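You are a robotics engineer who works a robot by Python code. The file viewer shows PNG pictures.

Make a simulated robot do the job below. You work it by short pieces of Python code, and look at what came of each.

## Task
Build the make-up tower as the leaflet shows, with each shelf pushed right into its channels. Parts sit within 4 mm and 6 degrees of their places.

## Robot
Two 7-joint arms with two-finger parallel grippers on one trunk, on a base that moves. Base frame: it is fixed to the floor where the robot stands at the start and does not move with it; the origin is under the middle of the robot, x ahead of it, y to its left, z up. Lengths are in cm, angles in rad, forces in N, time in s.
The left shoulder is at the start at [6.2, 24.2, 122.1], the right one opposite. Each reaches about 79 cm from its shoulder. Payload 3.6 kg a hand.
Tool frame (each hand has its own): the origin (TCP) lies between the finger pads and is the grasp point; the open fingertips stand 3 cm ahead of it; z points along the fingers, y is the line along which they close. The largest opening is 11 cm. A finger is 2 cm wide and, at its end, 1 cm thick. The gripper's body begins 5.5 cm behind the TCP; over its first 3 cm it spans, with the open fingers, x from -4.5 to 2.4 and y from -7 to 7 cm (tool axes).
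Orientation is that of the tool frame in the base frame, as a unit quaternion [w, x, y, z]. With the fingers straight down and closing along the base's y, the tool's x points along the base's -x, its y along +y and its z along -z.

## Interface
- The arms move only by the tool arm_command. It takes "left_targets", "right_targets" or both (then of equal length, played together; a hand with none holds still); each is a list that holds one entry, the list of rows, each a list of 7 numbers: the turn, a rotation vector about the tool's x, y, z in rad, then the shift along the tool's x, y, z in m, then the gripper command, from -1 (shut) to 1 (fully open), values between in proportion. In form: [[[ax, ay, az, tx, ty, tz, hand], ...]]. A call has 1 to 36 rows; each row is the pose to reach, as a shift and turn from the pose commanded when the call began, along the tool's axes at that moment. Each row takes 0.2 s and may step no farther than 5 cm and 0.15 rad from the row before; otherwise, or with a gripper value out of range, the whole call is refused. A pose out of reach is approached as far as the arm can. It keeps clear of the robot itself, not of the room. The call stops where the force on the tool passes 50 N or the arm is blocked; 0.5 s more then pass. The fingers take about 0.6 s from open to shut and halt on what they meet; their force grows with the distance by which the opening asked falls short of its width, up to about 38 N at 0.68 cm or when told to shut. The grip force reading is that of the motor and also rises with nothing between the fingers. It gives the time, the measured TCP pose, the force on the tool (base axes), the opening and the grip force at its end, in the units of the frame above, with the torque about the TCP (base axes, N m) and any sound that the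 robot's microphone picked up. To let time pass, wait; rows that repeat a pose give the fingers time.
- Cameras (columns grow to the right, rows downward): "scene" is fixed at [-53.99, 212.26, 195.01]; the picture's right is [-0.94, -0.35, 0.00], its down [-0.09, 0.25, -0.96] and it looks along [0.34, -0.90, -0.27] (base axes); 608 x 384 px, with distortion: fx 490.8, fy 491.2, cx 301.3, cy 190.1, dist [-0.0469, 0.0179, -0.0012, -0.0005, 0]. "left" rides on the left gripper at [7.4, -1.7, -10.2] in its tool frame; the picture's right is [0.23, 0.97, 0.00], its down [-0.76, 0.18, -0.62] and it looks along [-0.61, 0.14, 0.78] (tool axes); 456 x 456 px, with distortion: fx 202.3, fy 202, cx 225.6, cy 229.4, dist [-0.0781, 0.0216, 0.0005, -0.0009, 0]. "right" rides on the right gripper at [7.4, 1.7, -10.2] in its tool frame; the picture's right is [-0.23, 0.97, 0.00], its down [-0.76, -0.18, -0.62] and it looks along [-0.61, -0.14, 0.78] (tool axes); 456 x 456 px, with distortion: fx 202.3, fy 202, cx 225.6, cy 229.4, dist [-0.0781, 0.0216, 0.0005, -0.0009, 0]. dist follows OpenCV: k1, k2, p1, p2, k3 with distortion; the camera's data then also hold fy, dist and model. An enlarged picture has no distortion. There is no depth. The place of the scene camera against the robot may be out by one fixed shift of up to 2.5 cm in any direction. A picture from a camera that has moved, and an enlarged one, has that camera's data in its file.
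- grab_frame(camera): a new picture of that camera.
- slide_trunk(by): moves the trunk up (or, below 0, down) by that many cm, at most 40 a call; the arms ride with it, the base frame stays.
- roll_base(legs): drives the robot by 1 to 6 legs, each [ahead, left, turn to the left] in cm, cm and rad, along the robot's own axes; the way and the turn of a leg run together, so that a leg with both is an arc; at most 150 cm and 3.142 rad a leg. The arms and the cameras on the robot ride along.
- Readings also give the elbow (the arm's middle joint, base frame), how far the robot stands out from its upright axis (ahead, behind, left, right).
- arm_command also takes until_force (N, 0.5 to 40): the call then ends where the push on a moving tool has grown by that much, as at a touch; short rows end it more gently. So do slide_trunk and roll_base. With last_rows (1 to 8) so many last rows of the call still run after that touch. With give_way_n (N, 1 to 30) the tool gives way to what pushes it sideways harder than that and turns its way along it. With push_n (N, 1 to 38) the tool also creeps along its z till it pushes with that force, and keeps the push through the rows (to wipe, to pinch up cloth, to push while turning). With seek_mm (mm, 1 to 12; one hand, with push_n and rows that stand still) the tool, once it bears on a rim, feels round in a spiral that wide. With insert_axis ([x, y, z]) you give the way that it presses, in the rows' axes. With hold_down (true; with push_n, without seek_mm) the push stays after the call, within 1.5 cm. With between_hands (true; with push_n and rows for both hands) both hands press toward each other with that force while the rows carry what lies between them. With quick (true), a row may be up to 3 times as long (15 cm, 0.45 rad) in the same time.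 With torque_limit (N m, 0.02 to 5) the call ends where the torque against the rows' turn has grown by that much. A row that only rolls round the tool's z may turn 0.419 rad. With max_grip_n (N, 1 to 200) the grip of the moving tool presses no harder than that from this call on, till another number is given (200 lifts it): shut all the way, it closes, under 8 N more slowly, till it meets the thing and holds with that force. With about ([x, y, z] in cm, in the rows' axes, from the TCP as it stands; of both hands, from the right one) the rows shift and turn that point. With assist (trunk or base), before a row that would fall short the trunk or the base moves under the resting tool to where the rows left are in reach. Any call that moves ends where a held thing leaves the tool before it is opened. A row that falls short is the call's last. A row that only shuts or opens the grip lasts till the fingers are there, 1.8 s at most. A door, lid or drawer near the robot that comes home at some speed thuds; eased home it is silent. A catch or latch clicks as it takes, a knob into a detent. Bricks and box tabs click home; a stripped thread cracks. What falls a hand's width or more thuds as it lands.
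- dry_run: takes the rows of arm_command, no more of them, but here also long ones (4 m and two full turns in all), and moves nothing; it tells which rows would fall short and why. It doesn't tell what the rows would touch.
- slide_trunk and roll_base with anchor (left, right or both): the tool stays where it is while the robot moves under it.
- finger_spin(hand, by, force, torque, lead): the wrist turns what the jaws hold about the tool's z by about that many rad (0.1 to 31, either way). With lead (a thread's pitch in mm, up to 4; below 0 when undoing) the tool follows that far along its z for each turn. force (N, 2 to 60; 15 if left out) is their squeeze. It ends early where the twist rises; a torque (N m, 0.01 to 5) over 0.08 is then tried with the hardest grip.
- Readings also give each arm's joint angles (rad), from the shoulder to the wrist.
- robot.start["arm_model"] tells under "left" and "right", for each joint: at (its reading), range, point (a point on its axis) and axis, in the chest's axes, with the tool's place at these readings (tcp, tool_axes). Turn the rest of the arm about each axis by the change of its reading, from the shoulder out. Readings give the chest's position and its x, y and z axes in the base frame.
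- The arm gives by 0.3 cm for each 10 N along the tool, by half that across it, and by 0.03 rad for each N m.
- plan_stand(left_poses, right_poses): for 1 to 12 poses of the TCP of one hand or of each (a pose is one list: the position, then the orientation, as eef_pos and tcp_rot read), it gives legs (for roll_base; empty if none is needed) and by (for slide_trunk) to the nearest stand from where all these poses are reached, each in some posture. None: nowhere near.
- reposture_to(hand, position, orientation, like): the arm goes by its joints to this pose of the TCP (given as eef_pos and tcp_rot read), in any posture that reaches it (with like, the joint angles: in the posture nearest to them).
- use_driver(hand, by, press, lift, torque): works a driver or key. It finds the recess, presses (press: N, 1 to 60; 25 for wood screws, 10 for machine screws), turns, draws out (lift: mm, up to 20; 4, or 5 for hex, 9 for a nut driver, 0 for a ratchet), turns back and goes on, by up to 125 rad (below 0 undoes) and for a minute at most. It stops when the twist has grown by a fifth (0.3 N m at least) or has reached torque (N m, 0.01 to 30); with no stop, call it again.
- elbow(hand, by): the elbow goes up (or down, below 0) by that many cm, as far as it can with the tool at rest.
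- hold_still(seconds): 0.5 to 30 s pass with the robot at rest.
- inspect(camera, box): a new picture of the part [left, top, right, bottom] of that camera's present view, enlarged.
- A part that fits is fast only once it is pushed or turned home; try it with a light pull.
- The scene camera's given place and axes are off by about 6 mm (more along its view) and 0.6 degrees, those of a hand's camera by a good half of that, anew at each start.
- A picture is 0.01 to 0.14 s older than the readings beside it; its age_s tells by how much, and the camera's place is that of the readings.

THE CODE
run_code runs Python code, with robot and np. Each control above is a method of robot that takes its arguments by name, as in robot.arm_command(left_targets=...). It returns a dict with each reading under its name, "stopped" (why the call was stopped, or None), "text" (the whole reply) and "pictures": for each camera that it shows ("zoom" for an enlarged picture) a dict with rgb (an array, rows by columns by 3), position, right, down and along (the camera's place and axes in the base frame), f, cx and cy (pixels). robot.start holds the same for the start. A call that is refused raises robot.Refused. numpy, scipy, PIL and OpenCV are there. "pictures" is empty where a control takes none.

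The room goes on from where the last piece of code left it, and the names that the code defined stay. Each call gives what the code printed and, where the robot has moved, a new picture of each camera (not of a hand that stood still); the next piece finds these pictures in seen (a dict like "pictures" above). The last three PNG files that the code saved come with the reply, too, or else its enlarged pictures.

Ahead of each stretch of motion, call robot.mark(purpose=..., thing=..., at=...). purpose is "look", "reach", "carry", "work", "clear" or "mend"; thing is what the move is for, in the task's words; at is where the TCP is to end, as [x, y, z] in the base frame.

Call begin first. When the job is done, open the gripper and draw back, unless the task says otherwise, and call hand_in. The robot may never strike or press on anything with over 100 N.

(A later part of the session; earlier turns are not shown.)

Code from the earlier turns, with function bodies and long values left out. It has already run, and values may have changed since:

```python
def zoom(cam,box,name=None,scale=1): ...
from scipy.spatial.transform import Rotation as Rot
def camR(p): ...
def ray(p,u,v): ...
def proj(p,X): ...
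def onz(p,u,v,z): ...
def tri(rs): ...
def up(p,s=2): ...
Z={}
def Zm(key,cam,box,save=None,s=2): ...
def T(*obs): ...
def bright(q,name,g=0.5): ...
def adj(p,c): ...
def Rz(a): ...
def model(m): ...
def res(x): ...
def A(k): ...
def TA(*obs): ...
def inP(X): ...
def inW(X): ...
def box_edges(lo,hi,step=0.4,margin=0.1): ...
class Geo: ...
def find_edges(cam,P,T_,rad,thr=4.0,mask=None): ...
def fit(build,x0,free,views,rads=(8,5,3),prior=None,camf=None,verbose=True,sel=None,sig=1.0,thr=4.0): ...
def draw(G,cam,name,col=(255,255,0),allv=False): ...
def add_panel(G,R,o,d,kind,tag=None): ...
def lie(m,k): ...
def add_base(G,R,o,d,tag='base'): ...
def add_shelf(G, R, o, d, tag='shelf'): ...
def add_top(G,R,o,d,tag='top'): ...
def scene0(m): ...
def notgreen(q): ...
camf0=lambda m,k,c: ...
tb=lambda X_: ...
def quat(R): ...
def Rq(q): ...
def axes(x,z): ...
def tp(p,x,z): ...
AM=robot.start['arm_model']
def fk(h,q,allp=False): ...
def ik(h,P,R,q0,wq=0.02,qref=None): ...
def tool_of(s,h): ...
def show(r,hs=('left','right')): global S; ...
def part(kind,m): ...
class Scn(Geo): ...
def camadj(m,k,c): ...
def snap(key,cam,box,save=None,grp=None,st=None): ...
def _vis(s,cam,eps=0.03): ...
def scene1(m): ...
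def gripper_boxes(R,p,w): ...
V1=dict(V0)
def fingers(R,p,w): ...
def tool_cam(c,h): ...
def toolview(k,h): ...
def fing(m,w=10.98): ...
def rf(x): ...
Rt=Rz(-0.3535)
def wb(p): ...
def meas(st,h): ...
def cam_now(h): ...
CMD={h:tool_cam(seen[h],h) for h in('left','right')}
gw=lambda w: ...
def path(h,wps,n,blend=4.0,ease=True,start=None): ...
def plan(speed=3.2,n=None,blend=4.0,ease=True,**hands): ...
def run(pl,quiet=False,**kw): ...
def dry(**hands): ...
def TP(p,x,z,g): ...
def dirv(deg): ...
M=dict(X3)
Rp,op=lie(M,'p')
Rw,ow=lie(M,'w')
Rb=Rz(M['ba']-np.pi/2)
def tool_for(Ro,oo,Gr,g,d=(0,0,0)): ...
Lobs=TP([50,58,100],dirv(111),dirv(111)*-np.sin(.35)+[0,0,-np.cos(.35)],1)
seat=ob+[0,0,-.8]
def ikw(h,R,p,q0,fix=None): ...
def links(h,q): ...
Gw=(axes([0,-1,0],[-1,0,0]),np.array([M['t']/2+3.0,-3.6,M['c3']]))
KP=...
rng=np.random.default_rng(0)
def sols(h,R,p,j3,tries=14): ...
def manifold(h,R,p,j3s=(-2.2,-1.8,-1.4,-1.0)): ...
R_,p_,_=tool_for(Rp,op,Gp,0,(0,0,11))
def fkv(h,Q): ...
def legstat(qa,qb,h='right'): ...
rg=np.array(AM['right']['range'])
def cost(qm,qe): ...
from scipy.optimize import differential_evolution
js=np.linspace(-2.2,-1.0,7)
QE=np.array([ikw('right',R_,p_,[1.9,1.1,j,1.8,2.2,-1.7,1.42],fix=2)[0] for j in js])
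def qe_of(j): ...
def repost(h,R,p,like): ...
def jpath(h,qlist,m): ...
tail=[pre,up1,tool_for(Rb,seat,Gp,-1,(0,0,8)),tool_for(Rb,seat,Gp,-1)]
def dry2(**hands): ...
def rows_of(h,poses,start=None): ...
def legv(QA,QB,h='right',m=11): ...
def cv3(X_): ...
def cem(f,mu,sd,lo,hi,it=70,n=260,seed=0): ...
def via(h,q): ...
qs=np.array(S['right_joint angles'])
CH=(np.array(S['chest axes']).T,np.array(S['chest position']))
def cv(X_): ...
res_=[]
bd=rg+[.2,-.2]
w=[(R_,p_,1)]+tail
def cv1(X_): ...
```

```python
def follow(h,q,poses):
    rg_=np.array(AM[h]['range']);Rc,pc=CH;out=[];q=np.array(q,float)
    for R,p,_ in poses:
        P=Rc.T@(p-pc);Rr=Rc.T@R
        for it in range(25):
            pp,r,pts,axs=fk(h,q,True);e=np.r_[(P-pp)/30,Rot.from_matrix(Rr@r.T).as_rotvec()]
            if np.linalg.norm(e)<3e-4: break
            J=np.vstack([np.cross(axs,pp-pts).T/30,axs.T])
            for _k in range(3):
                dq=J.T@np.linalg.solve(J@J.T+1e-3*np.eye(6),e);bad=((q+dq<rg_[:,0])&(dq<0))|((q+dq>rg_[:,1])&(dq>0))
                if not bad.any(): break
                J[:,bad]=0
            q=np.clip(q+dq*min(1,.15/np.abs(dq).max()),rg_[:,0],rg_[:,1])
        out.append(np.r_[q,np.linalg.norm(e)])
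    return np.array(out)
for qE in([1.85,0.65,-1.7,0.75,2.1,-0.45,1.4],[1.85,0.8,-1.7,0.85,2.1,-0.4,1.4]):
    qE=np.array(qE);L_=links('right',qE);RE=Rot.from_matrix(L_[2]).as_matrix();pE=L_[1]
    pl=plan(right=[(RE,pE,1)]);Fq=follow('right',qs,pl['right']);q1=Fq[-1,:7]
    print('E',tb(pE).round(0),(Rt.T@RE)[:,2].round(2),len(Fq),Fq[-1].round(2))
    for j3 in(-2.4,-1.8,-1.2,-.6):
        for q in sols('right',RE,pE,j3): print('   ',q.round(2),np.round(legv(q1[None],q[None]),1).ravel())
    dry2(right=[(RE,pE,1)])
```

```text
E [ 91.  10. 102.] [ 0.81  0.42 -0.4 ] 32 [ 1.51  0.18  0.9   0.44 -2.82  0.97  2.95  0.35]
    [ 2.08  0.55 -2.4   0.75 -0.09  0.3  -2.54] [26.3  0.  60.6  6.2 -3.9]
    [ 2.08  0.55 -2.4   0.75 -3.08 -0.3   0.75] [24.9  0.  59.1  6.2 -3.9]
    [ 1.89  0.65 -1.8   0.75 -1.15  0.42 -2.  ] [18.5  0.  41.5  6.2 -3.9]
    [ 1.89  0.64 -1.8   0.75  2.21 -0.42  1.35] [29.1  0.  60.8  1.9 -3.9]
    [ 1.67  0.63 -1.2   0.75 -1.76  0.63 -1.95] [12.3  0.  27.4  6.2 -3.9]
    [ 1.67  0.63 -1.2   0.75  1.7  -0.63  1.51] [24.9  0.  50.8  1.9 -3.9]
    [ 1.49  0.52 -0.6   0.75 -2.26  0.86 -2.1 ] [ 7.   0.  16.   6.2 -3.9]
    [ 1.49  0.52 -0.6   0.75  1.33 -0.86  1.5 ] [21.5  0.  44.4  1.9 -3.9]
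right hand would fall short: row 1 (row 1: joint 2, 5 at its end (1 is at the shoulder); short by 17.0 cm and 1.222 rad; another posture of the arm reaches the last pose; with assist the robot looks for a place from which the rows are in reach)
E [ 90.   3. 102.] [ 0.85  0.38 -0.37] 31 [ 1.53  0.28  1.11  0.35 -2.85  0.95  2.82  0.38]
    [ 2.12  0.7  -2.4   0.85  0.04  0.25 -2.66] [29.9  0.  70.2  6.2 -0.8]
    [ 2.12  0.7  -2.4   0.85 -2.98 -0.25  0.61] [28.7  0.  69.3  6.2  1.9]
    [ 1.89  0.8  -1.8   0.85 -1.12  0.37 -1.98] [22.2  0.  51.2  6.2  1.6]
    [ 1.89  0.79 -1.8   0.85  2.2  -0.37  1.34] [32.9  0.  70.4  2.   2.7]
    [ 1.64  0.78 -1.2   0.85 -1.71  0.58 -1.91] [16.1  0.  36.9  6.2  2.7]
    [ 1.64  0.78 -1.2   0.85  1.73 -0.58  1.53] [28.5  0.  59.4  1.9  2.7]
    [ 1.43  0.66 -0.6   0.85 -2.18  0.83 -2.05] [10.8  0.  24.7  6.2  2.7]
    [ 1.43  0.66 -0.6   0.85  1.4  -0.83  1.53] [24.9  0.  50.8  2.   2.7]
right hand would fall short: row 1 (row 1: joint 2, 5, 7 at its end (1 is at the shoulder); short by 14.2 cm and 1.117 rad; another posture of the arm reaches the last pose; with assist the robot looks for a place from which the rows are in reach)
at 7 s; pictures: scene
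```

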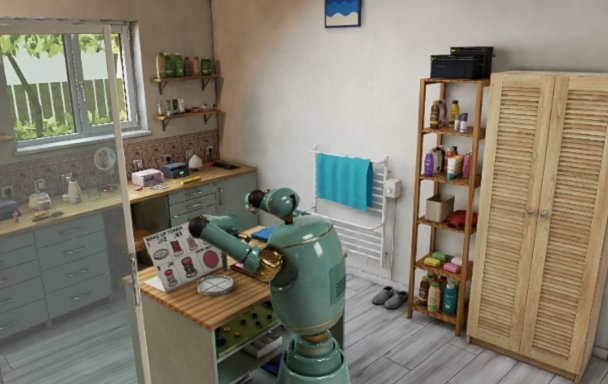

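```python
def pose_q(h,q):
    L_=links(h,np.array(q,float));return Rot.from_matrix(L_[2]).as_matrix(),L_[1]
qI=np.array([2.0,0.55,2.2,0.5,-1.4,0.45,1.3])
wI=jpath('right',[qs,qI],10)
print([tb(w_[1]).round(0) for w_ in wI[1::2]])
Fq=follow('right',qs,plan(right=wI)['right']);q1=Fq[-1,:7];print(len(Fq),Fq[-1].round(2),np.round(legv(qs[None],qI[None]),1).ravel())
dry2(right=wI)
for qE in([1.8,0.7,-1.7,0.55,2.1,-0.9,1.4],[1.8,0.7,-1.7,0.75,2.1,-0.9,1.4],[1.9,0.7,-1.7,0.55,2.1,-1.3,1.4]):
    RE,pE=pose_q('right',qE);print('E',tb(pE).round(0),(Rt.T@RE)[:,2].round(2))
    for j3 in(-2.5,-1.8,-1.2,-.6):
        for q in sols('right',RE,pE,j3)[-1:]: print('   ',q.round(2),np.round(legv(q1[None],q[None]),1).ravel())
```

```text
[array([ 69., -19., 110.]), array([ 75., -24., 109.]), array([ 78., -29., 109.]), array([ 80., -35., 109.]), array([ 81., -40., 111.])]
16 [ 2.02  0.56  2.28  0.5  -1.51  0.48  1.31  0.  ] [ 5.9  1.7 32.7  1.3  3. ]
every row is in reach
E [88. -4. 93.] [ 0.65  0.19 -0.74]
    [ 2.    0.61 -2.5   0.55  2.88 -0.72  1.15] [ 42.8   0.  118.6   2.8   3.1]
    [ 1.83  0.7  -1.8   0.55  2.18 -0.87  1.38] [36.2  0.  98.9  2.5  6.6]
    [ 1.66  0.69 -1.2   0.55  1.73 -1.04  1.46] [29.3  0.  80.2  2.2  6.6]
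    [ 1.52  0.6  -0.6   0.55  1.3  -1.21  1.44] [21.8  0.  61.3  2.1  6.6]
E [86.  5. 93.] [ 0.58  0.32 -0.75]
    [ 2.06  0.58 -2.5   0.75  2.89 -0.67  1.06] [ 49.2   0.  136.6   3.1  -4.5]
    [ 1.84  0.7  -1.8   0.75  2.18 -0.87  1.38] [ 41.8   0.  114.7   2.7   0.2]
    [ 1.62  0.68 -1.2   0.75  1.76 -1.08  1.48] [34.1  0.  93.5  2.4  0.2]
    [ 1.44  0.57 -0.6   0.75  1.39 -1.31  1.48] [25.5  0.  71.1  2.2  0.2]
E [85. -5. 96.] [ 0.46  0.11 -0.88]
    [ 2.1   0.61 -2.5   0.55  2.77 -1.1   1.22] [ 42.2   0.  116.2   2.9   4.7]
    [ 1.93  0.7  -1.8   0.55  2.17 -1.27  1.38] [34.8  0.  95.2  2.6  7.7]
    [ 1.76  0.69 -1.2   0.55  1.75 -1.45  1.45] [27.4  0.  75.9  2.4  7.7]
    [ 1.62  0.6  -0.6   0.55  1.32 -1.62  1.44] [19.6  0.  57.   2.3  7.7]
at 7 s; pictures: scene
```

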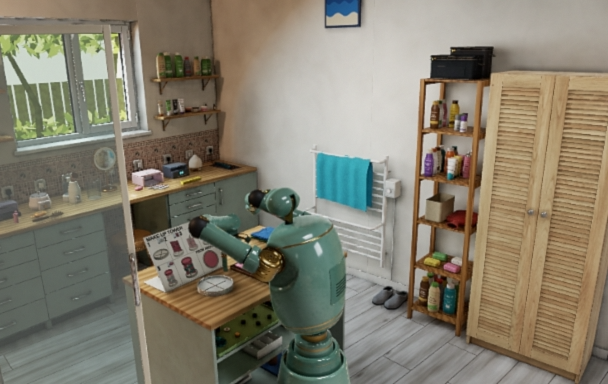

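```python
def swivel(h,q,R,p,j3_to,stop_bottom=True):
    out=[];q=np.array(q)
    for j3 in np.arange(q[2],j3_to,-.08 if j3_to<q[2] else .08):
        q[2]=j3;q,e=ikw(h,R,p,q,fix=2);out.append(np.r_[q,tb(links(h,q)[0][3])])
    out=np.array(out);return out[:out[:,9].argmin()+1] if stop_bottom else out
for qI in([2.1,0.3,2.2,1.0,-1.35,0.55,1.5],[2.15,0.15,2.2,1.2,-1.3,0.7,1.8],[2.1,0.5,2.2,1.0,-1.4,0.5,1.5]):
    qI=np.array(qI);wI=jpath('right',[qs,qI],8);RI,pI=wI[-1][:2]
    q1=follow('right',qs,plan(right=wI)['right'])[-1,:7]
    sw=swivel('right',q1,RI,pI,-1);qb=sw[-1,:7]
    print('I',tb(pI).round(0),(Rt.T@RI)[:,2].round(2),'minj2',sw[:,1].min().round(2),'bottom',sw[-1].round(2))
    qq=np.array([1.9,1.1,-1.3,1.8,2.1,-2.,1.5]);qq=ikw('right',R_,p_,qq,fix=2)[0]
    print('  joint-linear',np.round(legv(qb[None],qq[None]),1).ravel())
    for nm,wp in(('slerp',[(R_,p_,1)]),('jp',jpath('right',[qb,qq],10))):
        ps_,L_=path('right',wp,30,start=(RI,pI));Fq=follow('right',qb,ps_);print('  ',nm,round(L_),Fq[[5,10,15,20,29]].round(2).tolist())
```

```text
I [ 75. -36. 105.] [ 0.34 -0.93 -0.12] minj2 0.19 bottom [ 1.16  0.58  0.36  1.    1.8   1.17 -0.01 43.47 -8.02 96.66]
  joint-linear [ 40.1   0.  107.6   4.2  -1.2]
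   slerp 88 [[1.22, 0.43, 0.34, 1.02, 1.44, 1.62, 0.19, 0.0], [1.31, 0.28, 0.39, 1.0, 1.08, 2.11, 0.32, 0.0], [1.36, 0.11, 0.56, 1.09, 0.71, 2.53, 0.37, 0.0], [1.4, -0.11, 0.79, 1.34, 0.45, 2.78, 0.49, 0.0], [1.35, -0.4, 0.94, 1.78, 0.64, 2.86, 0.94, 0.07]]
   jp 140 [[1.21, 0.64, 0.14, 1.16, 1.89, 0.67, 0.2, 0.0], [1.3, 0.76, -0.17, 1.3, 2.11, 0.08, 0.38, 0.0], [1.52, 0.98, -0.75, 1.45, 2.28, -0.38, 0.67, 0.0], [1.72, 1.06, -1.15, 1.61, 2.24, -0.97, 1.07, 0.0], [1.88, 1.15, -1.61, 1.85, 2.23, -1.93, 1.58, 0.0]]
I [ 71. -32. 105.] [ 0.21 -0.97 -0.11] minj2 0.02 bottom [ 1.09  0.5   0.34  1.2   1.61  1.44  0.24 42.89 -5.94 94.1 ]
  joint-linear [ 41.2   0.  108.4   4.4  -0.5]
   slerp 77 [[1.18, 0.35, 0.36, 1.18, 1.29, 1.81, 0.34, 0.0], [1.27, 0.2, 0.45, 1.16, 0.95, 2.21, 0.42, 0.0], [1.35, 0.02, 0.62, 1.24, 0.65, 2.52, 0.48, 0.0], [1.39, -0.17, 0.8, 1.44, 0.47, 2.73, 0.6, 0.0], [1.36, -0.37, 0.94, 1.75, 0.67, 2.84, 0.97, 0.1]]
   jp 146 [[1.15, 0.61, 0.06, 1.33, 1.73, 0.95, 0.44, 0.0], [1.26, 0.75, -0.25, 1.44, 1.83, 0.31, 0.72, 0.0], [1.38, 0.86, -0.55, 1.55, 1.98, -0.36, 0.95, 0.0], [1.52, 0.99, -0.9, 1.66, 2.09, -1.01, 1.22, 0.0], [1.7, 1.15, -1.4, 1.85, 2.24, -2.04, 1.64, 0.0]]
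I [ 67. -46. 101.] [ 0.21 -0.96 -0.19] minj2 0.37 bottom [  1.04   0.68   0.57   1.     1.86   1.12  -0.09  40.66 -11.93  95.54]
  joint-linear [ 42.6   0.  115.    4.4  -1.3]
   slerp 85 [[1.12, 0.51, 0.54, 1.09, 1.48, 1.58, 0.08, 0.0], [1.23, 0.34, 0.56, 1.12, 1.09, 2.06, 0.21, 0.0], [1.32, 0.14, 0.7, 1.21, 0.72, 2.45, 0.3, 0.0], [1.39, -0.1, 0.87, 1.41, 0.48, 2.71, 0.45, 0.0], [1.35, -0.4, 0.94, 1.78, 0.65, 2.84, 0.96, 0.07]]
   jp 144 [[1.11, 0.73, 0.32, 1.17, 1.94, 0.64, 0.13, 0.0], [1.21, 0.84, -0.03, 1.3, 2.17, 0.07, 0.31, 0.0], [1.45, 1.04, -0.64, 1.45, 2.32, -0.39, 0.62, 0.0], [1.67, 1.1, -1.07, 1.61, 2.25, -0.99, 1.05, 0.0], [1.83, 1.15, -1.55, 1.85, 2.23, -1.96, 1.6, 0.0]]
at 7 s; pictures: none, as the robot has not moved
```

```python
cands=[]
for qb in([1.1,0.3,0.1,1.05,1.9,0.35,0.5],[1.15,0.3,0.1,.9,1.9,0.3,0.5],[1.05,0.35,0.15,1.15,1.6,0.3,0.7],[1.15,0.3,0.1,.9,1.4,0.3,0.9]):
    RI,pI=pose_q('right',qb);up_=swivel('right',qb,RI,pI,2.25,False);qI=up_[-1,:7]
    print('I',tb(pI).round(0),(Rt.T@RI)[:,2].round(2),'top',qI.round(2),'minj2',up_[:,1].min().round(2),'j5',up_[:,4].min().round(2),up_[:,4].max().round(2),'j7',up_[:,6].min().round(2),up_[:,6].max().round(2),np.round(legv(qs[None],qI[None]),1).ravel())
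    wI=jpath('right',[qs,qI],8);Fq=follow('right',qs,plan(right=wI)['right']);q1=Fq[-1,:7]
    sw=swivel('right',q1,RI,pI,-1);qb2=sw[-1,:7];print('   q1',Fq[-1].round(2),'bottom',sw[-1].round(2))
    print('   back',np.round(legv(qb2[None],qq[None]),1).ravel());cands.append((wI,qb2))
    ps_,L_=path('right',jpath('right',[qb2,qq],10),30,start=(RI,pI));print('   ',round(L_),follow('right',qb2,ps_)[-1].round(2),max(tb(x[1])[2] for x in ps_).round(0))
    ps_,L_=path('right',[(R_,p_,1)],30,start=(RI,pI));print('    slerp',round(L_),follow('right',qb2,ps_)[[5,15,29]].round(2).tolist())
```

```text
I [ 89.  -5. 106.] [ 0.92 -0.28  0.27] top [ 1.92 -0.1   2.18  1.05 -2.61  0.88  2.67] minj2 -0.19 j5 -2.7 2.72 j7 -3.1 3.12 [ 4.5  0.  31.   1.4  3. ]
   q1 [ 1.76 -0.18  1.83  1.05 -2.4   0.71  2.92  0.  ] bottom [ 1.11  0.23  0.23  1.05  1.91  0.27  0.4  43.72  2.54 92.64]
   back [30.2  0.  80.   3.4 -1.5]
    111 [ 1.75  1.15 -1.45  1.85  2.23 -2.01  1.62  0.  ] 123.0
    slerp 98 [[0.91, 0.82, -0.37, 1.42, 2.78, 0.4, 0.04, 0.0], [2.54, 1.29, -2.53, 1.68, 2.29, -0.32, 1.14, 0.0], [2.58, 0.94, -2.56, 1.85, 2.31, -1.38, 1.26, 0.0]]
I [ 91.  -5. 102.] [ 0.95 -0.26  0.19] top [ 1.86 -0.04  2.18  0.9  -2.58  0.76  2.64] minj2 -0.12 j5 -2.77 2.56 j7 -3.14 3.09 [ 5.   0.  33.7  1.5  3. ]
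   q1 [ 1.73 -0.1   1.86  0.9  -2.39  0.62  2.87  0.  ] bottom [ 1.16  0.27  0.18  0.9   1.89  0.26  0.45 44.47  1.72 93.91]
   back [29.   0.  77.7  3.3 -3.1]
    109 [ 1.77  1.15 -1.47  1.85  2.23 -2.    1.62  0.  ] 121.0
    slerp 96 [[1.01, 0.86, -0.57, 1.32, 2.78, 0.41, 0.14, 0.0], [2.5, 1.23, -2.54, 1.63, 2.29, -0.32, 1.17, 0.0], [2.58, 0.94, -2.56, 1.85, 2.31, -1.38, 1.26, 0.0]]
I [ 86.  -9. 109.] [ 0.86 -0.3   0.42] top [ 1.99 -0.05  2.23  1.15  1.04 -1.14 -0.05] minj2 -0.18 j5 1.03 2.36 j7 -0.3 1.07 [13.6 10.9 39.7  2.6  3. ]
   q1 [ 1.77 -0.16  1.8   1.15 -2.4   0.9   2.77  0.  ] bottom [ 1.07  0.27  0.28  1.15  1.51  0.19  0.71 43.03  0.96 91.79]
   back [28.4  0.  75.9  3.2 -2.8]
    105 [ 1.72  1.15 -1.42  1.85  2.24 -2.03  1.63  0.  ] 123.0
    slerp 97 [[0.82, 0.87, -0.26, 1.48, 2.52, 0.33, 0.2, 0.0], [2.61, 1.4, -2.52, 1.74, 2.14, -0.35, 1.12, 0.0], [2.58, 0.94, -2.56, 1.85, 2.31, -1.38, 1.26, 0.0]]
I [ 90.  -5. 105.] [ 0.91 -0.27  0.31] top [ 1.86 -0.04  2.18  0.9  -2.54  0.9   2.46] minj2 -0.12 j5 -2.54 1.4 j7 0.9 2.95 [ 4.7  0.  32.2  1.5  3. ]
   q1 [ 1.7  -0.11  1.8   0.9  -2.25  0.72  2.68  0.  ] bottom [ 1.16  0.26  0.2   0.9   1.29  0.24  0.95 44.48  1.98 93.91]
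   back [25.8  0.  70.8  3.1 -5.7]
    101 [ 1.37  1.08 -0.96  1.85  2.28 -2.32  1.79  0.  ] 119.0
    slerp 95 [[1.12, -0.03, 0.82, 1.34, 0.92, -0.78, 1.07, 0.0], [0.93, 0.26, 0.56, 1.67, 1.39, -2.07, 1.5, 0.0], [1.12, 0.95, -0.59, 1.85, 2.47, -2.75, 2.09, 0.0]]
at 7 s; pictures: none, as the robot has not moved
```

```python
qb=[1.15,0.3,0.1,.9,1.3,0.45,0.95]
RI,pI=pose_q('right',qb);up_=swivel('right',qb,RI,pI,2.25,False);qI=up_[-1,:7]
wI=jpath('right',[qs,qI],8);pl=plan(right=wI,speed=3.6);Fq=follow('right',qs,pl['right']);sw=swivel('right',Fq[-1,:7],RI,pI,-1)
print(tb(pI),len(Fq));print(sw[::4].round(2),sw[-1].round(2))
ok=np.abs(np.diff(sw[:,:7],axis=0)).max()<.6 and np.abs(sw[:,4]).max()<2.8 and np.abs(sw[:,6]).max()<2.97 and 'every row' in dry(right=pl['right'])['text']
print(ok)
if ok:
    robot.mark(purpose='reach',thing='pink panel',at=[float(x) for x in KP['pinkpick'][1]])
    r=run(pl);print('predicted',Fq[-1].round(2))
    r=robot.elbow(hand='right',by=-float(S['right_elbow'][2]-sw[-1,9]+1));show(r,('right',))
```

```text
[ 89.235  -7.147 105.428] 15
[[  1.72  -0.1    1.85   0.9   -2.07   0.74   2.5   47.57  11.87 106.38]
 [  1.58  -0.12   1.53   0.9   -1.76   0.56   2.6   46.92  12.11 102.99]
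 [  1.45  -0.09   1.21   0.9   -1.37   0.39   2.6   46.22  11.2   99.71]
 [  1.32  -0.02   0.89   0.9   -0.71   0.24   2.31  45.53   9.18  96.86]
 [  1.22   0.09   0.57   0.9    0.42   0.22   1.49  44.93   6.18  94.82]
 [  1.16   0.23   0.25   0.9    1.12   0.37   1.03  44.52   2.56  93.93]] [ 1.15  0.27  0.17  0.9   1.23  0.41  0.98 44.46  1.62 93.91]
every row is in reach
True
right meas-cmd [-0.227 -0.143  0.159] [ 0.001  0.002 -0.002] reading-cam [0. 0. 0.]
t 11.6 stopped: None
right uvz [ 89.01   -7.297 105.59 ] F [-0.049 -0.445 -0.2  ] T [-0.007  0.019 -0.01 ] w 10.98 g 0.0 q [1.712, -0.112, 1.82, 0.92, -2.059, 0.728, 2.531] elb [ 48.  12. 106.]
  > right joints allow a turn about the tool's z of: [0.873, -5.585]
predicted [ 1.72 -0.1   1.85  0.9  -2.07  0.74  2.5   0.  ]
t 13.8 stopped: None
right uvz [ 88.985  -7.115 105.56 ] F [-0.149  0.691  0.2  ] T [-0.003  0.009 -0.01 ] w 10.98 g 0.1 q [1.274, 0.01, 0.77, 0.927, -0.337, 0.19, 2.066] elb [45.  8. 96.]
  > right hand out of reach, approached as far as the arm can: row 1
at 14 s; pictures: scene, right
```

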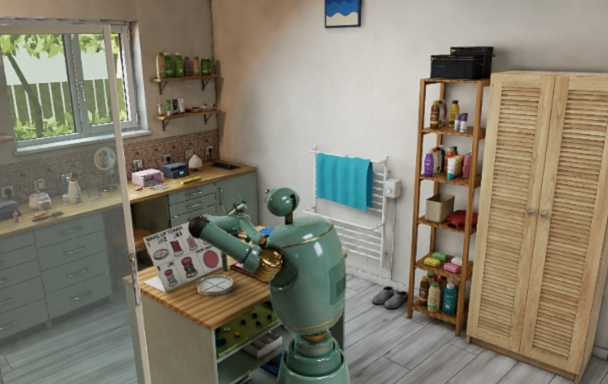

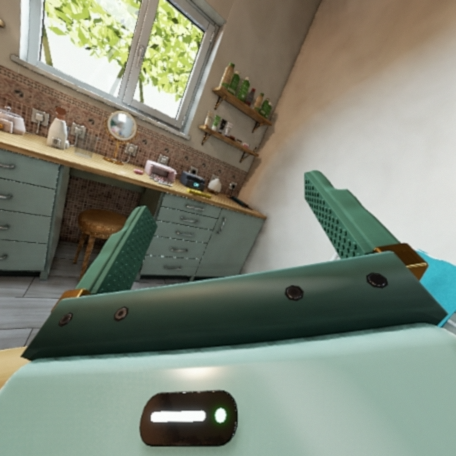

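```python
def meas(st,h): return tool_cam(cam_now(h),h)
CMD['right']=meas(S,'right');print(tb(CMD['right'][1]),tb(pI))
qs=np.array(S['right_joint angles']);CH=(np.array(S['chest axes']).T,np.array(S['chest position']))
def fkj(h,Q):
    a=AM[h];n=len(Q);R=np.tile(np.eye(3),(n,1,1));t=np.zeros((n,3));pts=[];axs=[]
    for i in range(7):
        ax=np.array(a['axis'][i]);ax=ax/np.linalg.norm(ax);p=np.array(a['point'][i])
        pts.append(R@p+t);axs.append(R@ax);K=np.array([[0,-ax[2],ax[1]],[ax[2],0,-ax[0]],[-ax[1],ax[0],0]]);th=(Q[:,i]-a['at'][i])[:,None,None]
        Ri=np.eye(3)+np.sin(th)*K+(1-np.cos(th))*(K@K);t=t+np.einsum('nij,nj->ni',R,p-Ri@p);R=R@Ri
    P=R@np.array(a['tcp'])+t;RR=R@np.array(a['tool_axes']).T
    Rc,pc=CH;W_=Rt.T@Rc;o=Rt.T@pc
    return np.stack(pts,1)@W_.T+o,P@W_.T+o,W_@RR,np.stack(axs,1)@W_.T
def clear(pts,P,R):
    sph=[(pts[:,3]*(1-a)+pts[:,5]*a,5.) for a in np.linspace(0,1,4)]+[(P-R[...,2]*8,7.),(P+R[...,2]*1,6.),(P+R@np.array([7.4,1.7,-10.2]),3.5)]
    cl=np.full(len(P),1e9)
    for C,r in sph:
        for x in(np.hypot(np.maximum(31.5-C[...,0],0),np.maximum(C[...,2]-80.5,0)),np.linalg.norm(np.maximum(np.array([71,12,-999])-C,0)+np.maximum(C-[999,999,102],0),axis=1),np.hypot(C[...,0]-8,C[...,1]-26)-19):
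            cl=np.minimum(cl,x-r)
    return cl
def bez(X_,t):
    q1=X_[:,:7];q2=X_[:,7:14];qe=qe_of(X_[:,14]);return (1-t)**3*qs+3*t*(1-t)**2*q1+3*t*t*(1-t)*q2+t**3*qe
def simb(X_,m=26):
    q=np.tile(qs,(len(X_),1));Ln=0;rot=0;cl=1e9;mv=0;lim=0;_,P0,R0,_=fkj('right',q)
    for t in np.linspace(0,1,m+1)[1:]:
        _,Pt,Rtg,_=fkj('right',bez(X_,t));Ln=Ln+np.linalg.norm(Pt-P0,axis=1);rot=rot+np.arccos(np.clip((np.einsum('nij,nij->n',Rtg,R0)-1)/2,-1,1));P0,R0=Pt,Rtg;qp=q
        for it in range(2):
            pts,P,R,axs=fkj('right',q);E=Rtg@R.transpose(0,2,1)
            e=np.c_[(Pt-P)/30,.5*np.stack([E[:,2,1]-E[:,1,2],E[:,0,2]-E[:,2,0],E[:,1,0]-E[:,0,1]],1)]
            J=np.concatenate([np.cross(axs,P[:,None]-pts)/30,axs],2).transpose(0,2,1)
            q=q+np.einsum('nij,ni->nj',J,np.linalg.solve(J@J.transpose(0,2,1)+1e-3*np.eye(6),e[...,None])[...,0])
        cl=np.minimum(cl,clear(pts,P,R));mv=mv+np.abs(q-qp).max(1);lim=np.maximum(lim,np.maximum(rg[:,0]+.15-q,q-rg[:,1]+.15).max(1))
    return q,Ln,rot,cl,mv,lim
def cb(X_):
    q,Ln,rot,cl,mv,lim=simb(X_.T)
    return Ln+12*rot+6*mv+3*np.maximum(0,4-cl)**2+500*np.maximum(lim,0)+60*np.linalg.norm(q-qe_of(np.full(len(q),-1.8)),axis=1)
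lo=np.r_[np.full(14,-4.),-2.0];hi=np.r_[np.full(14,4.),-1.4]
q8=qe_of(np.array(-1.8));outs=[]
for seed in range(2):
    c,x=cem(cb,np.r_[qs+(q8-qs)/3,qs+(q8-qs)*2/3,-1.8],.35,lo,hi,it=45,n=200,seed=seed);outs.append((c,x))
    print(round(c),[np.round(a[0],2) for a in simb(x[None])]);print([fkj('right',bez(x[None],t))[1][0].round(0) for t in np.linspace(0,1,8)])
```

```text
[ 89.146  -7.271 105.629] [ 89.235  -7.147 105.428]
95 [array([ 2.02,  1.14, -1.8 ,  1.85,  2.22, -1.83,  1.53]), np.float64(35.55), np.float64(3.05), np.float64(4.79), np.float64(3.83), np.float64(0.0)]
[array([ 89.,  -7., 106.]), array([ 89.,  -7., 106.]), array([ 88.,  -7., 105.]), array([ 86.,  -6., 105.]), array([ 83.,  -5., 104.]), array([ 77.,  -3., 100.]), array([69., -0., 95.]), array([58.,  3., 92.])]
95 [array([ 2.02,  1.14, -1.8 ,  1.85,  2.22, -1.83,  1.53]), np.float64(35.58), np.float64(3.05), np.float64(4.75), np.float64(3.82), np.float64(0.0)]
[array([ 89.,  -7., 106.]), array([ 89.,  -7., 105.]), array([ 88.,  -7., 105.]), array([ 86.,  -5., 105.]), array([ 81.,  -3., 103.]), array([ 74.,  -2., 100.]), array([66.,  1., 96.]), array([58.,  3., 92.])]
at 14 s; pictures: none, as the robot has not moved
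```

```python
x=outs[0][1]
wB=[(Rot.from_matrix(Rt@f[2][0]).as_matrix(),wb(f[1][0]),gw(3.4)) for f in (fkj('right',bez(x[None],t)) for t in np.linspace(0,1,41)[1:])]
wB[-1]=(R_,p_,gw(3.4))
plB=plan(right=wB,n=30,blend=.5);Fq=follow('right',qs,plB['right']);print(Fq[::3].round(2))
for i in range(6):
    q0=qs+rng.normal(0,.004,7);q0[[2,4]]+=rng.normal(0,.03)*np.array([1,-1])
    ps_=[(Rot.from_rotvec(d_).as_matrix()@R,p+dp_,g) for d_,dp_ in[(rng.normal(0,.006,3),rng.normal(0,.2,3))] for R,p,g in plB['right']]
    print(follow('right',q0,ps_)[-1].round(2))
w=plB['right']+tail
dry2(right=w,left=[Lobs]*len(w));
Ft=follow('right',Fq[-1,:7],path('right',tail,40,start=(R_,p_))[0]);print(Ft[::5].round(2),Ft[-1].round(2),tb(links('right',Ft[-1,:7])[0][3]))
```

```text
[[ 1.26  0.03  0.73  0.93 -0.33  0.18  2.09  0.  ]
 [ 1.11  0.22  0.39  1.02 -0.25  0.04  2.31  0.  ]
 [ 1.01  0.58 -0.09  1.13 -0.01 -0.15  2.49  0.  ]
 [ 1.13  0.94 -0.61  1.24  0.32 -0.26  2.51  0.  ]
 [ 1.53  1.16 -1.25  1.34  0.83 -0.32  2.19  0.  ]
 [ 1.78  1.22 -1.52  1.45  1.34 -0.56  1.73  0.  ]
 [ 1.85  1.26 -1.57  1.56  1.6  -0.91  1.56  0.  ]
 [ 1.9   1.25 -1.62  1.67  1.8  -1.24  1.5   0.  ]
 [ 1.93  1.21 -1.67  1.76  2.   -1.53  1.49  0.  ]
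 [ 1.97  1.16 -1.74  1.83  2.17 -1.78  1.53  0.  ]]
[ 2.02  1.14 -1.8   1.85  2.23 -1.84  1.52  0.  ]
[ 1.86  1.14 -1.6   1.85  2.24 -1.95  1.6   0.  ]
[ 2.01  1.15 -1.77  1.84  2.23 -1.83  1.52  0.  ]
[ 2.07  1.14 -1.87  1.84  2.22 -1.79  1.5   0.  ]
[ 2.01  1.13 -1.78  1.85  2.21 -1.83  1.54  0.  ]
[ 1.95  1.15 -1.71  1.85  2.23 -1.88  1.55  0.  ]
right hand would fall short: row 34 (row 34: the arm would meet the robot's body; short by 6.0 cm and 0.0 rad; another posture of the arm reaches the last pose; with assist the robot looks for a place from which the rows are in reach)
[[ 1.97  1.15 -1.76  1.85  2.21 -1.84  1.53  0.  ]
 [ 1.84  1.14 -1.78  1.84  2.05 -1.68  1.47  0.  ]
 [ 2.01  1.16 -1.72  1.92  2.19 -1.78  1.64  0.  ]
 [ 1.95  1.16 -1.68  2.15  1.77 -1.42  2.02  0.  ]
 [ 1.84  1.02 -1.68  2.32  1.19 -1.38  2.7   0.  ]
 [ 1.05  0.62 -1.03  2.32  0.72 -1.93  2.96  0.  ]
 [ 0.78  0.2  -0.99  2.09 -0.05 -1.85  2.96  0.  ]
 [ 0.46 -0.21 -0.79  1.72 -0.94 -1.33  3.    0.  ]] [ 0.25 -0.39 -0.57  1.62 -1.37 -0.94  3.    0.01] [16.965 17.222 81.735]
at 14 s; pictures: scene
```

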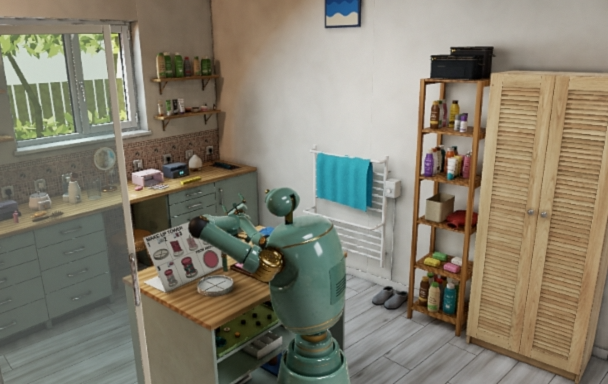

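```python
Gp=(axes([1,0,0],[0,1,0]),np.array([-3.2,-M['t']/2-3.0,M['c2']]))
R_,p_,_=tool_for(Rp,op,Gp,0,(0,0,11))
QE=np.array([ikw('right',R_,p_,[1.9,1.1,j,1.8,2.2,-1.7,-1.6],fix=2)[0] for j in js]);q8=qe_of(np.array(-1.8));print(q8)
outs=[]
for seed in range(2):
    c,x=cem(cb,np.r_[qs+(q8-qs)/3,qs+(q8-qs)*2/3,-1.8],.35,lo,hi,it=45,n=200,seed=seed);outs.append((c,x))
    print(round(c),[np.round(a[0],2) for a in simb(x[None])]);print([fkj('right',bez(x[None],t))[1][0].round(0) for t in np.linspace(0,1,8)])
def seq(h,q,start,legs):
    for nm,w in legs:
        _,L_=path(h,w,2,start=start);ps_,_=path(h,w,int(L_/2.5)+3,start=start);Fq=follow(h,q,ps_);q=Fq[-1,:7];start=w[-1][:2]
        pts,P,R,_=fkj(h,Fq[:,:7]);print(f'{nm:10s}',q.round(2),'maxerr',Fq[:,7].max().round(3),'|q|max',np.abs(Fq[:,:7]).max(0).round(1),'maxstep',np.abs(np.diff(Fq[:,:7],axis=0)).max().round(2),'elb',pts[-1,3].round(0),'min z',pts[:,3,2].min().round(0))
    return q,start
def offs(P_,d): return (P_[0],P_[1]+wb(d),P_[2])
PP=tool_for(Rp,op,Gp,0);PL=tool_for(Rb,seat,Gp,0);WP=tool_for(Rw,ow,Gw,0);WL=tool_for(Rb,seat,Gw,0)
legs=[('pinkpick',[PP]),('pinkplace',[offs(PP,(0,0,13)),offs(PL,(0,0,8)),PL]),('whitepick',[offs(PL,(-6,0,1)),offs(WP,(0,0,10)),WP]),('whitehigh',[offs(WP,(0,0,12)),offs(WL,(0,0,21))]),('whiteplace',[WL]),
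('handover',[offs(WL,(0,-6,0)),offs(KP['lowshelf'],(-8,-12,6))]),('low',[offs(KP['lowshelf'],(-4,-4,0)),KP['lowshelf']]),('s2',[offs(KP['lowshelf'],(-5,-5,0)),offs(KP['s2pick'],(0,0,8)),KP['s2pick']]),('up',[offs(KP['s2pick'],(0,0,8)),offs(KP['upplace'],(-3,-3,1)),KP['upplace']]),
('s3',[offs(KP['upplace'],(-3,-3,5)),offs(KP['s3pick'],(0,0,8)),KP['s3pick']]),('mid',[offs(KP['s3pick'],(0,0,8)),offs(KP['midplace'],(-8,0,3)),KP['midplace']])]
seq('right',q8,(R_,p_),legs);
```

```text
[ 2.021  1.142 -1.8    1.851  2.225 -1.832 -1.612]
130 [array([ 2.02,  1.14, -1.8 ,  1.85,  2.23, -1.83, -1.61]), np.float64(35.32), np.float64(5.59), np.float64(4.2), np.float64(4.59), np.float64(0.0)]
[array([ 89.,  -7., 106.]), array([ 87.,  -6., 105.]), array([ 85.,  -5., 104.]), array([ 82.,  -4., 103.]), array([ 79.,  -3., 102.]), array([73., -2., 99.]), array([65.,  1., 96.]), array([58.,  3., 92.])]
130 [array([ 2.02,  1.14, -1.8 ,  1.85,  2.23, -1.83, -1.61]), np.float64(35.24), np.float64(5.64), np.float64(4.28), np.float64(4.48), np.float64(0.0)]
[array([ 89.,  -7., 106.]), array([ 87.,  -6., 105.]), array([ 85.,  -5., 104.]), array([ 83.,  -5., 104.]), array([ 80.,  -4., 102.]), array([ 76.,  -2., 100.]), array([68.,  1., 96.]), array([58.,  3., 92.])]
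pinkpick   [ 1.77  1.11 -1.83  1.8   1.93 -1.53 -1.73] maxerr 0.0 |q|max [2.  1.1 1.8 1.9 2.2 1.8 1.7] maxstep 0.06 elb [ 40. -18. 109.] min z 109.0
pinkplace  [ 1.25  0.08 -1.75  1.61  0.39 -2.4   1.09] maxerr 0.0 |q|max [2.  1.2 1.8 2.3 2.2 2.5 1.7] maxstep 0.15 elb [43. 11. 93.] min z 93.0
whitepick  [ 1.08  0.08  1.07  1.58  0.33 -2.64  0.07] maxerr 0.0 |q|max [1.3 0.3 1.7 2.4 0.8 2.9 1.1] maxstep 0.15 elb [42.  5. 90.] min z 81.0
whitehigh  [ 2.48 -0.39  2.5   1.73  0.23 -2.86  0.58] maxerr 0.268 |q|max [2.6 0.4 2.5 2.  0.4 2.9 0.7] maxstep 0.21 elb [ 39.  20. 127.] min z 91.0
whiteplace [ 1.9  -0.39  2.5   1.55  0.5  -2.86  0.3 ] maxerr 0.274 |q|max [2.5 0.4 2.5 1.7 0.5 2.9 0.6] maxstep 0.14 elb [ 44.  21. 111.] min z 111.0
handover   [ 2.07 -0.39  2.5   2.36  0.75 -2.86  0.15] maxerr 0.393 |q|max [2.1 0.4 2.5 2.4 0.8 2.9 0.2] maxstep 0.08 elb [ 43.  21. 115.] min z 111.0
low        [ 1.66 -0.39  2.5   1.75  1.1  -2.86  0.23] maxerr 0.403 |q|max [2.1 0.4 2.5 2.4 1.1 2.9 0.2] maxstep 0.14 elb [ 43.  21. 103.] min z 103.0
s2         [ 1.1   0.08  1.3   1.75  0.14 -2.55  0.38] maxerr 0.4 |q|max [1.9 0.4 2.5 2.5 1.1 2.9 0.4] maxstep 0.13 elb [42.  4. 91.] min z 91.0
up         [ 0.93 -0.38 -0.11  1.51  1.01 -2.85 -0.65] maxerr 0.458 |q|max [1.4 0.4 1.3 2.1 1.  2.9 0.9] maxstep 0.46 elb [35. 20. 90.] min z 84.0
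s3         [-0.26  1.16  0.45  2.41  2.47 -2.86 -2.96] maxerr 1.779 |q|max [0.9 1.2 0.6 2.5 2.5 2.9 3. ] maxstep 1.05 elb [ 22. -25.  99.] min z 81.0
mid        [ 1.62  0.03 -1.37  2.15  2.65 -2.86 -2.96] maxerr 0.899 |q|max [1.6 1.3 1.4 2.5 2.9 2.9 3. ] maxstep 0.33 elb [ 47.  13. 105.] min z 99.0
at 14 s; pictures: none, as the robot has not moved
```

```python
x=outs[0][1]
wB=[(Rot.from_matrix(Rt@f[2][0]).as_matrix(),wb(f[1][0]),1+(gw(3.4)-1)*t) for t,f in ((t,fkj('right',bez(x[None],t))) for t in np.linspace(0,1,61)[1:])]
wB[-1]=(R_,p_,gw(3.4));PP=tool_for(Rp,op,Gp,gw(3.4));wB.append(offs(PP,(0,0,2.5)))
psB,L_=path('right',wB,50,blend=2.0);Fq=follow('right',qs,psB);print(L_,Fq[::7].round(2),Fq[-1].round(2))
rr=Rot.from_matrix([x_[0] for x_ in psB]);print('max turn',(rr[:-1].inv()*rr[1:]).magnitude().max())
for i in range(4):
    q0=qs+rng.normal(0,.004,7);q0[[2,4]]+=rng.normal(0,.03)*np.array([1,-1])
    print(follow('right',q0,[(Rot.from_rotvec(d_).as_matrix()@R,p+dp_,g) for d_,dp_ in[(rng.normal(0,.006,3),rng.normal(0,.2,3))] for R,p,g in psB])[-1].round(2))
pts,P,R,_=fkj('right',Fq[:,:7]);print('clear',clear(pts,P,R).round(0))
CMD['left']=meas(S,'left')
psL,_=path('left',[Lobs],26);FL=follow('left',S['left_joint angles'],psL);print(FL[-1].round(2),tb(links('left',FL[-1,:7])[0][3]))
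PL=tool_for(Rb,seat,Gp,-1)
w=psB[1::2]+[offs(PP,(0,0,13)),offs(PL,(0,0,8)),PL]
dry2(right=w,left=[Lobs]*len(w));
```

```text
193.74665582624414 [[ 1.27  0.02  0.77  0.92 -0.35  0.2   2.06  0.  ]
 [ 1.12  0.1   0.53  1.08 -0.51  0.    1.93  0.  ]
 [ 0.9   0.52 -0.04  1.31 -0.4  -0.33  1.78  0.  ]
 [ 1.16  1.15 -0.89  1.53  0.21 -0.41  1.28  0.  ]
 [ 1.88  1.35 -1.66  1.68  1.67 -0.67 -0.37  0.  ]
 [ 1.93  1.33 -1.66  1.76  2.1  -1.27 -1.03  0.  ]
 [ 1.95  1.2  -1.71  1.83  2.22 -1.73 -1.48  0.  ]
 [ 1.77  1.13 -1.75  1.82  1.99 -1.63 -1.69  0.  ]] [ 1.77  1.13 -1.75  1.82  1.99 -1.63 -1.69  0.  ]
max turn 0.13282947858636968
[ 1.77  1.12 -1.76  1.82  2.   -1.63 -1.7   0.  ]
[ 1.74  1.13 -1.73  1.82  1.98 -1.64 -1.69  0.  ]
[ 1.79  1.13 -1.78  1.84  1.98 -1.62 -1.69  0.  ]
[ 1.72  1.12 -1.7   1.83  1.99 -1.67 -1.67  0.  ]
clear [ 7.  7.  7.  7.  8.  7.  6.  6.  5.  5.  5.  5.  4.  5.  5.  6.  7.  8.  9. 10.  9.  9.  9.  9.  8.  8.  8.  8.  7.  7.  7.  6.  6.  6.  6.  6.  6.  7.  6.
  6.  6.  5.  5.  5.  5.  3.  0. -2. -3. -4.]
[ 1.9   0.83 -1.45  1.64  2.4  -1.77 -0.08  0.  ] [ 22.181  76.711 112.466]
every row is in reach
at 14 s; pictures: scene
```

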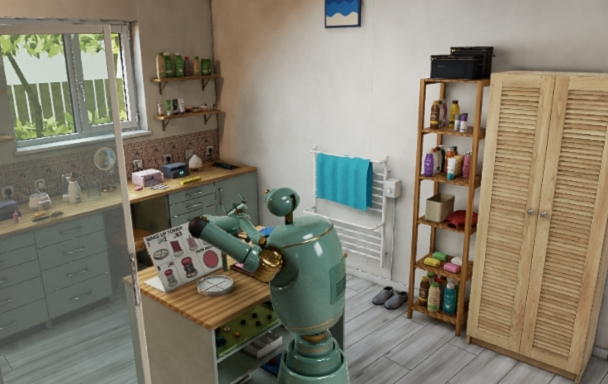

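```python
psL,_=path('left',[Lobs],30)
robot.mark(purpose='reach',thing='pink panel',at=[float(x) for x in PP[1]])
r=run({'right':psB[:30],'left':psL});print(Fq[29].round(2))
if not r['stopped'] and np.abs(np.array(r['right_joint angles'])-Fq[29,:7]).max()<.8:
    r=run({'right':psB[30:]})
```

```text
right meas-cmd [-0.021  0.078 -0.075] [-0.002  0.    -0.004] reading-cam [0.021 0.095 0.121]
left meas-cmd [-0.136  0.035  0.104] [-0.001 -0.007  0.001] reading-cam [ 0.086 -0.037 -0.034]
t 20.3 stopped: None
right uvz [72.386 -1.184 99.19 ] F [-0.528 -0.302  0.   ] T [-0.036  0.04   0.02 ] w 5.45 g 0.1 q [1.855, 1.365, -1.592, 1.705, 1.752, -0.794, -0.471] elb [ 34. -23. 110.]
left uvz [ 49.951  57.998 100.07 ] F [-0.424 -0.583 -0.5  ] T [ 0.025  0.02  -0.01 ] w 10.98 g 0.0 q [1.906, 0.846, -1.447, 1.656, 2.407, -1.773, -0.079] elb [ 22.  77. 112.]
  > left joints allow a turn about the tool's z of: [3.665, -3.665]
  > right joints allow a turn about the tool's z of: [3.491, -2.443]
[ 1.9   1.36 -1.65  1.69  1.77 -0.77 -0.5   0.  ]
right meas-cmd [ 0.001 -0.131  0.046] [-0.003  0.001 -0.004] reading-cam [ 0.014  0.186 -0.125]
t 24.5 stopped: None
right uvz [58.288  2.993 83.68 ] F [-0.104  0.281 -0.6  ] T [0.   0.   0.02] w 3.4 g 0.1 q [1.689, 1.131, -1.656, 1.826, 1.983, -1.679, -1.672] elb [ 40. -19. 108.]
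  > right joints allow a turn about the tool's z of: [4.712, -1.396]
at 25 s; pictures: scene, right, left
```

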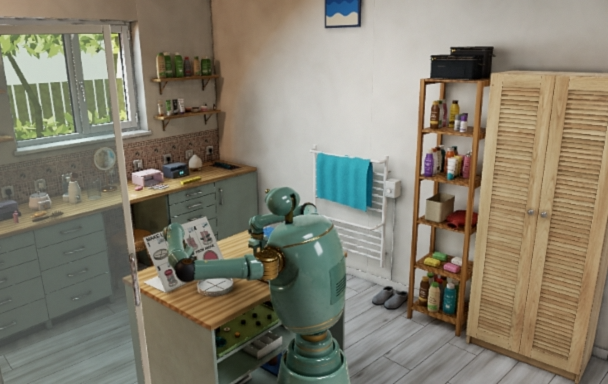

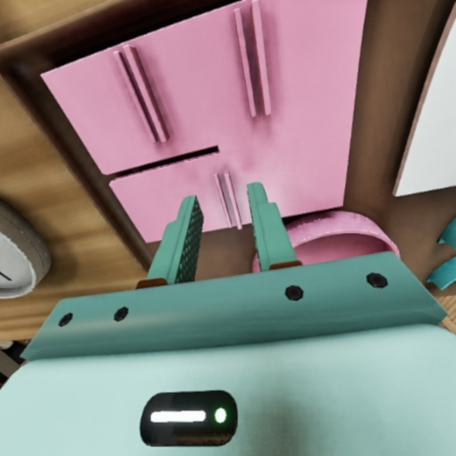

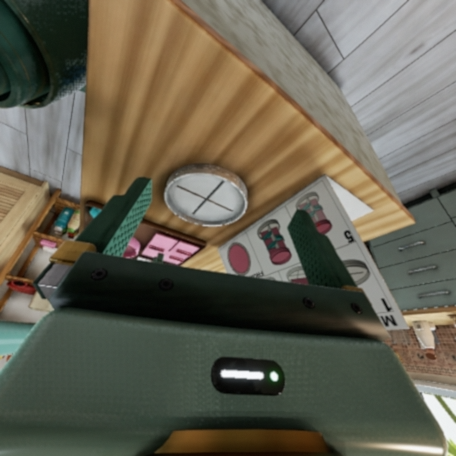

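```python
CH=(np.array(S['chest axes']).T,np.array(S['chest position']))
snap('R2a','right',[30,0,230,255],grp='n2R');snap('R2b','right',[190,0,456,260],grp='n2R');snap('R2c','right',[0,180,70,310],grp='n2R')
snap('L2a','left',[155,150,260,245],grp='n2L');snap('L2b','left',[130,215,210,275],grp='n2L')
X4=dict(M)
for g in('n2L','n2R'):
    for j in range(6): X4[f'{g}{j}']=0.
pri={}
for j in range(3):
    pri[f'S{j}']=(0,1.0);pri[f'S{j+3}']=(0,.004)
    for cn in'LR': pri[f'{cn}{j}']=(0,.15);pri[f'{cn}{j+3}']=(0,.002)
for g in('n0L','n0R','n1L','n1R','n2L','n2R'):
    for j in range(6): pri[f'{g}{j}']=(0,.02 if j<3 else .0004)
V2=dict(V1);V2.update({k:Z[k] for k in('R2a','R2b','R2c','L2a','L2b')})
X4=fit(scene1,X4,[f'{g}{j}' for g in('n2L','n2R') for j in range(6)],{k:V2[k] for k in('R2a','R2b','R2c','L2a','L2b')},rads=(14,8,5),camf=camadj,prior={f'{g}{j}':(0,.1 if j<3 else .002) for g in('n2L','n2R') for j in range(6)})
free=[k for k in X4 if k not in('ps','ch','sa','sp')]
X4=fit(scene1,X4,free,V2,rads=(5,4),prior=pri,camf=camadj)
G=scene1(X4)
for k,n in(('R2a','a.png'),('R2b','b.png'),('L2a','c.png')): draw(G,camadj(X4,k,Z[k]),n)
```

```text
n2L0=0.2764(0.023) n2L1=0.3325(0.021) n2L2=-0.1261(0.037) n2L3=-0.0010(0.000) n2L4=-0.0008(0.001) n2L5=0.0015(0.000) n2R0=0.0127(0.013) n2R1=0.0475(0.005) n2R2=-0.0404(0.005) n2R3=0.0021(0.000) n2R4=-0.0031(0.001) n2R5=0.0029(0.000)
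{'R2a': (178, 1.09), 'R2b': (184, 0.9), 'R2c': (32, 0.96), 'L2a': (253, 0.97), 'L2b': (419, 1.09)}
W=14.4640(0.009) H=19.0531(0.011) t=0.4626(0.002) sw=0.5641(0.005) c1=6.2458(0.005) c2=9.7488(0.006) c3=13.2704(0.008) g=0.4942(0.004) tr=0.3616(0.003) hl=0.9523(0.003) hu=0.4582(0.003) r0=1.6688(0.005) r1=6.8878(0.006) px=55.2059(0.015) py=-27.6141(0.013) pz=78.5629(0.083) pa=-0.3474(0.001) wx=47.0520(0.020) wy=-49.8611(0.020) wz=78.5553(0.084) wa=-0.3494(0.001) bx=66.9554(0.022) by=12.3546(0.024) bz=77.7615(0.083) ba=-0.3476(0.001) sl=7.2760(0.009) bs=0.5845(0.004) bh=1.4079(0.004) br=9.2202(0.006) bt=0.4139(0.004) se=0.3341(0.015) sr=7.8381(0.021) sh=1.8158(0.005) st=0.3318(0.003) sz=77.2307(0.083) s1x=45.1957(0.015) s1y=-1.9627(0.017) s1a=2.7819(0.001) s2x=33.5839(0.017) s2y=-41.2714(0.018) s2a=-0.2676(0.001) s3x=24.4509(0.018) s3y=-39.6345(0.019) s3a=-0.4274(0.001) tx=39.8480(0.012) ty=-20.5807(0.013) tz=79.8668(0.084) tR=7.9984(0.005) tt=0.3572(0.003) S0=-1.8168(0.131) S1=0.1363(0.137) S2=0.4187(0.133) S3=0.0127(0.000) S4=-0.0078(0.000) S5=-0.0065(0.000) L0=-0.1075(0.026) L1=-0.0403(0.068) L2=-0.9257(0.072) L3=0.0004(0.000) L4=0.0082(0.000) L5=-0.0003(0.000) R0=0.0830(0.019) R1=0.1671(0.055) R2=0.4913(0.075) R3=0.0019(0.000) R4=-0.0040(0.000) R5=-0.0016(0.000) n0L0=0.0780(0.016) n0L1=-0.0433(0.015) n0L2=0.0265(0.015) n0L3=-0.0002(0.000) n0L4=-0.0008(0.000) n0L5=0.0001(0.000) n0R0=0.0314(0.016) n0R1=0.0578(0.017) n0R2=-0.0052(0.016) n0R3=0.0012(0.000) n0R4=-0.0000(0.000) n0R5=0.0000(0.000) n1L0=-0.0669(0.016) n1L1=-0.0052(0.016) n1L2=-0.0147(0.015) n1L3=-0.0007(0.000) n1L4=0.0007(0.000) n1L5=-0.0002(0.000) n1R0=-0.0621(0.015) n1R1=-0.0475(0.016) n1R2=0.0300(0.014) n1R3=-0.0005(0.000) n1R4=0.0003(0.000) n1R5=-0.0009(0.000) n2L0=0.0504(0.019) n2L1=0.0216(0.019) n2L2=-0.0067(0.017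) n2L3=0.0002(0.000) n2L4=-0.0010(0.000) n2L5=0.0007(0.000) n2R0=-0.0300(0.020) n2R1=0.0164(0.020) n2R2=-0.0299(0.014) n2R3=0.0008(0.000) n2R4=-0.0002(0.000) n2R5=0.0008(0.000)
{'Lp': (362, 0.31), 'Lb': (224, 0.33), 'Lw': (265, 0.34), 'Ls': (90, 0.46), 'Lt': (184, 0.41), 'Rs': (432, 0.33), 'Rp': (353, 0.27), 'Sb': (210, 0.61), 'Su': (344, 0.48), 'Su2': (457, 0.47), 'Sp': (499, 0.33), 'Sw': (643, 0.33), 'St': (396, 0.53), 'Ss': (109, 0.53), 'R1a': (493, 0.29), 'R1b': (152, 0.31), 'L1a': (147, 0.34), 'L1b': (248, 0.39), 'R2a': (162, 0.87), 'R2b': (175, 0.74), 'R2c': (30, 1.87), 'L2a': (269, 0.58), 'L2b': (363, 0.53)}
at 25 s; pictures: a.png, b.png, c.png
```

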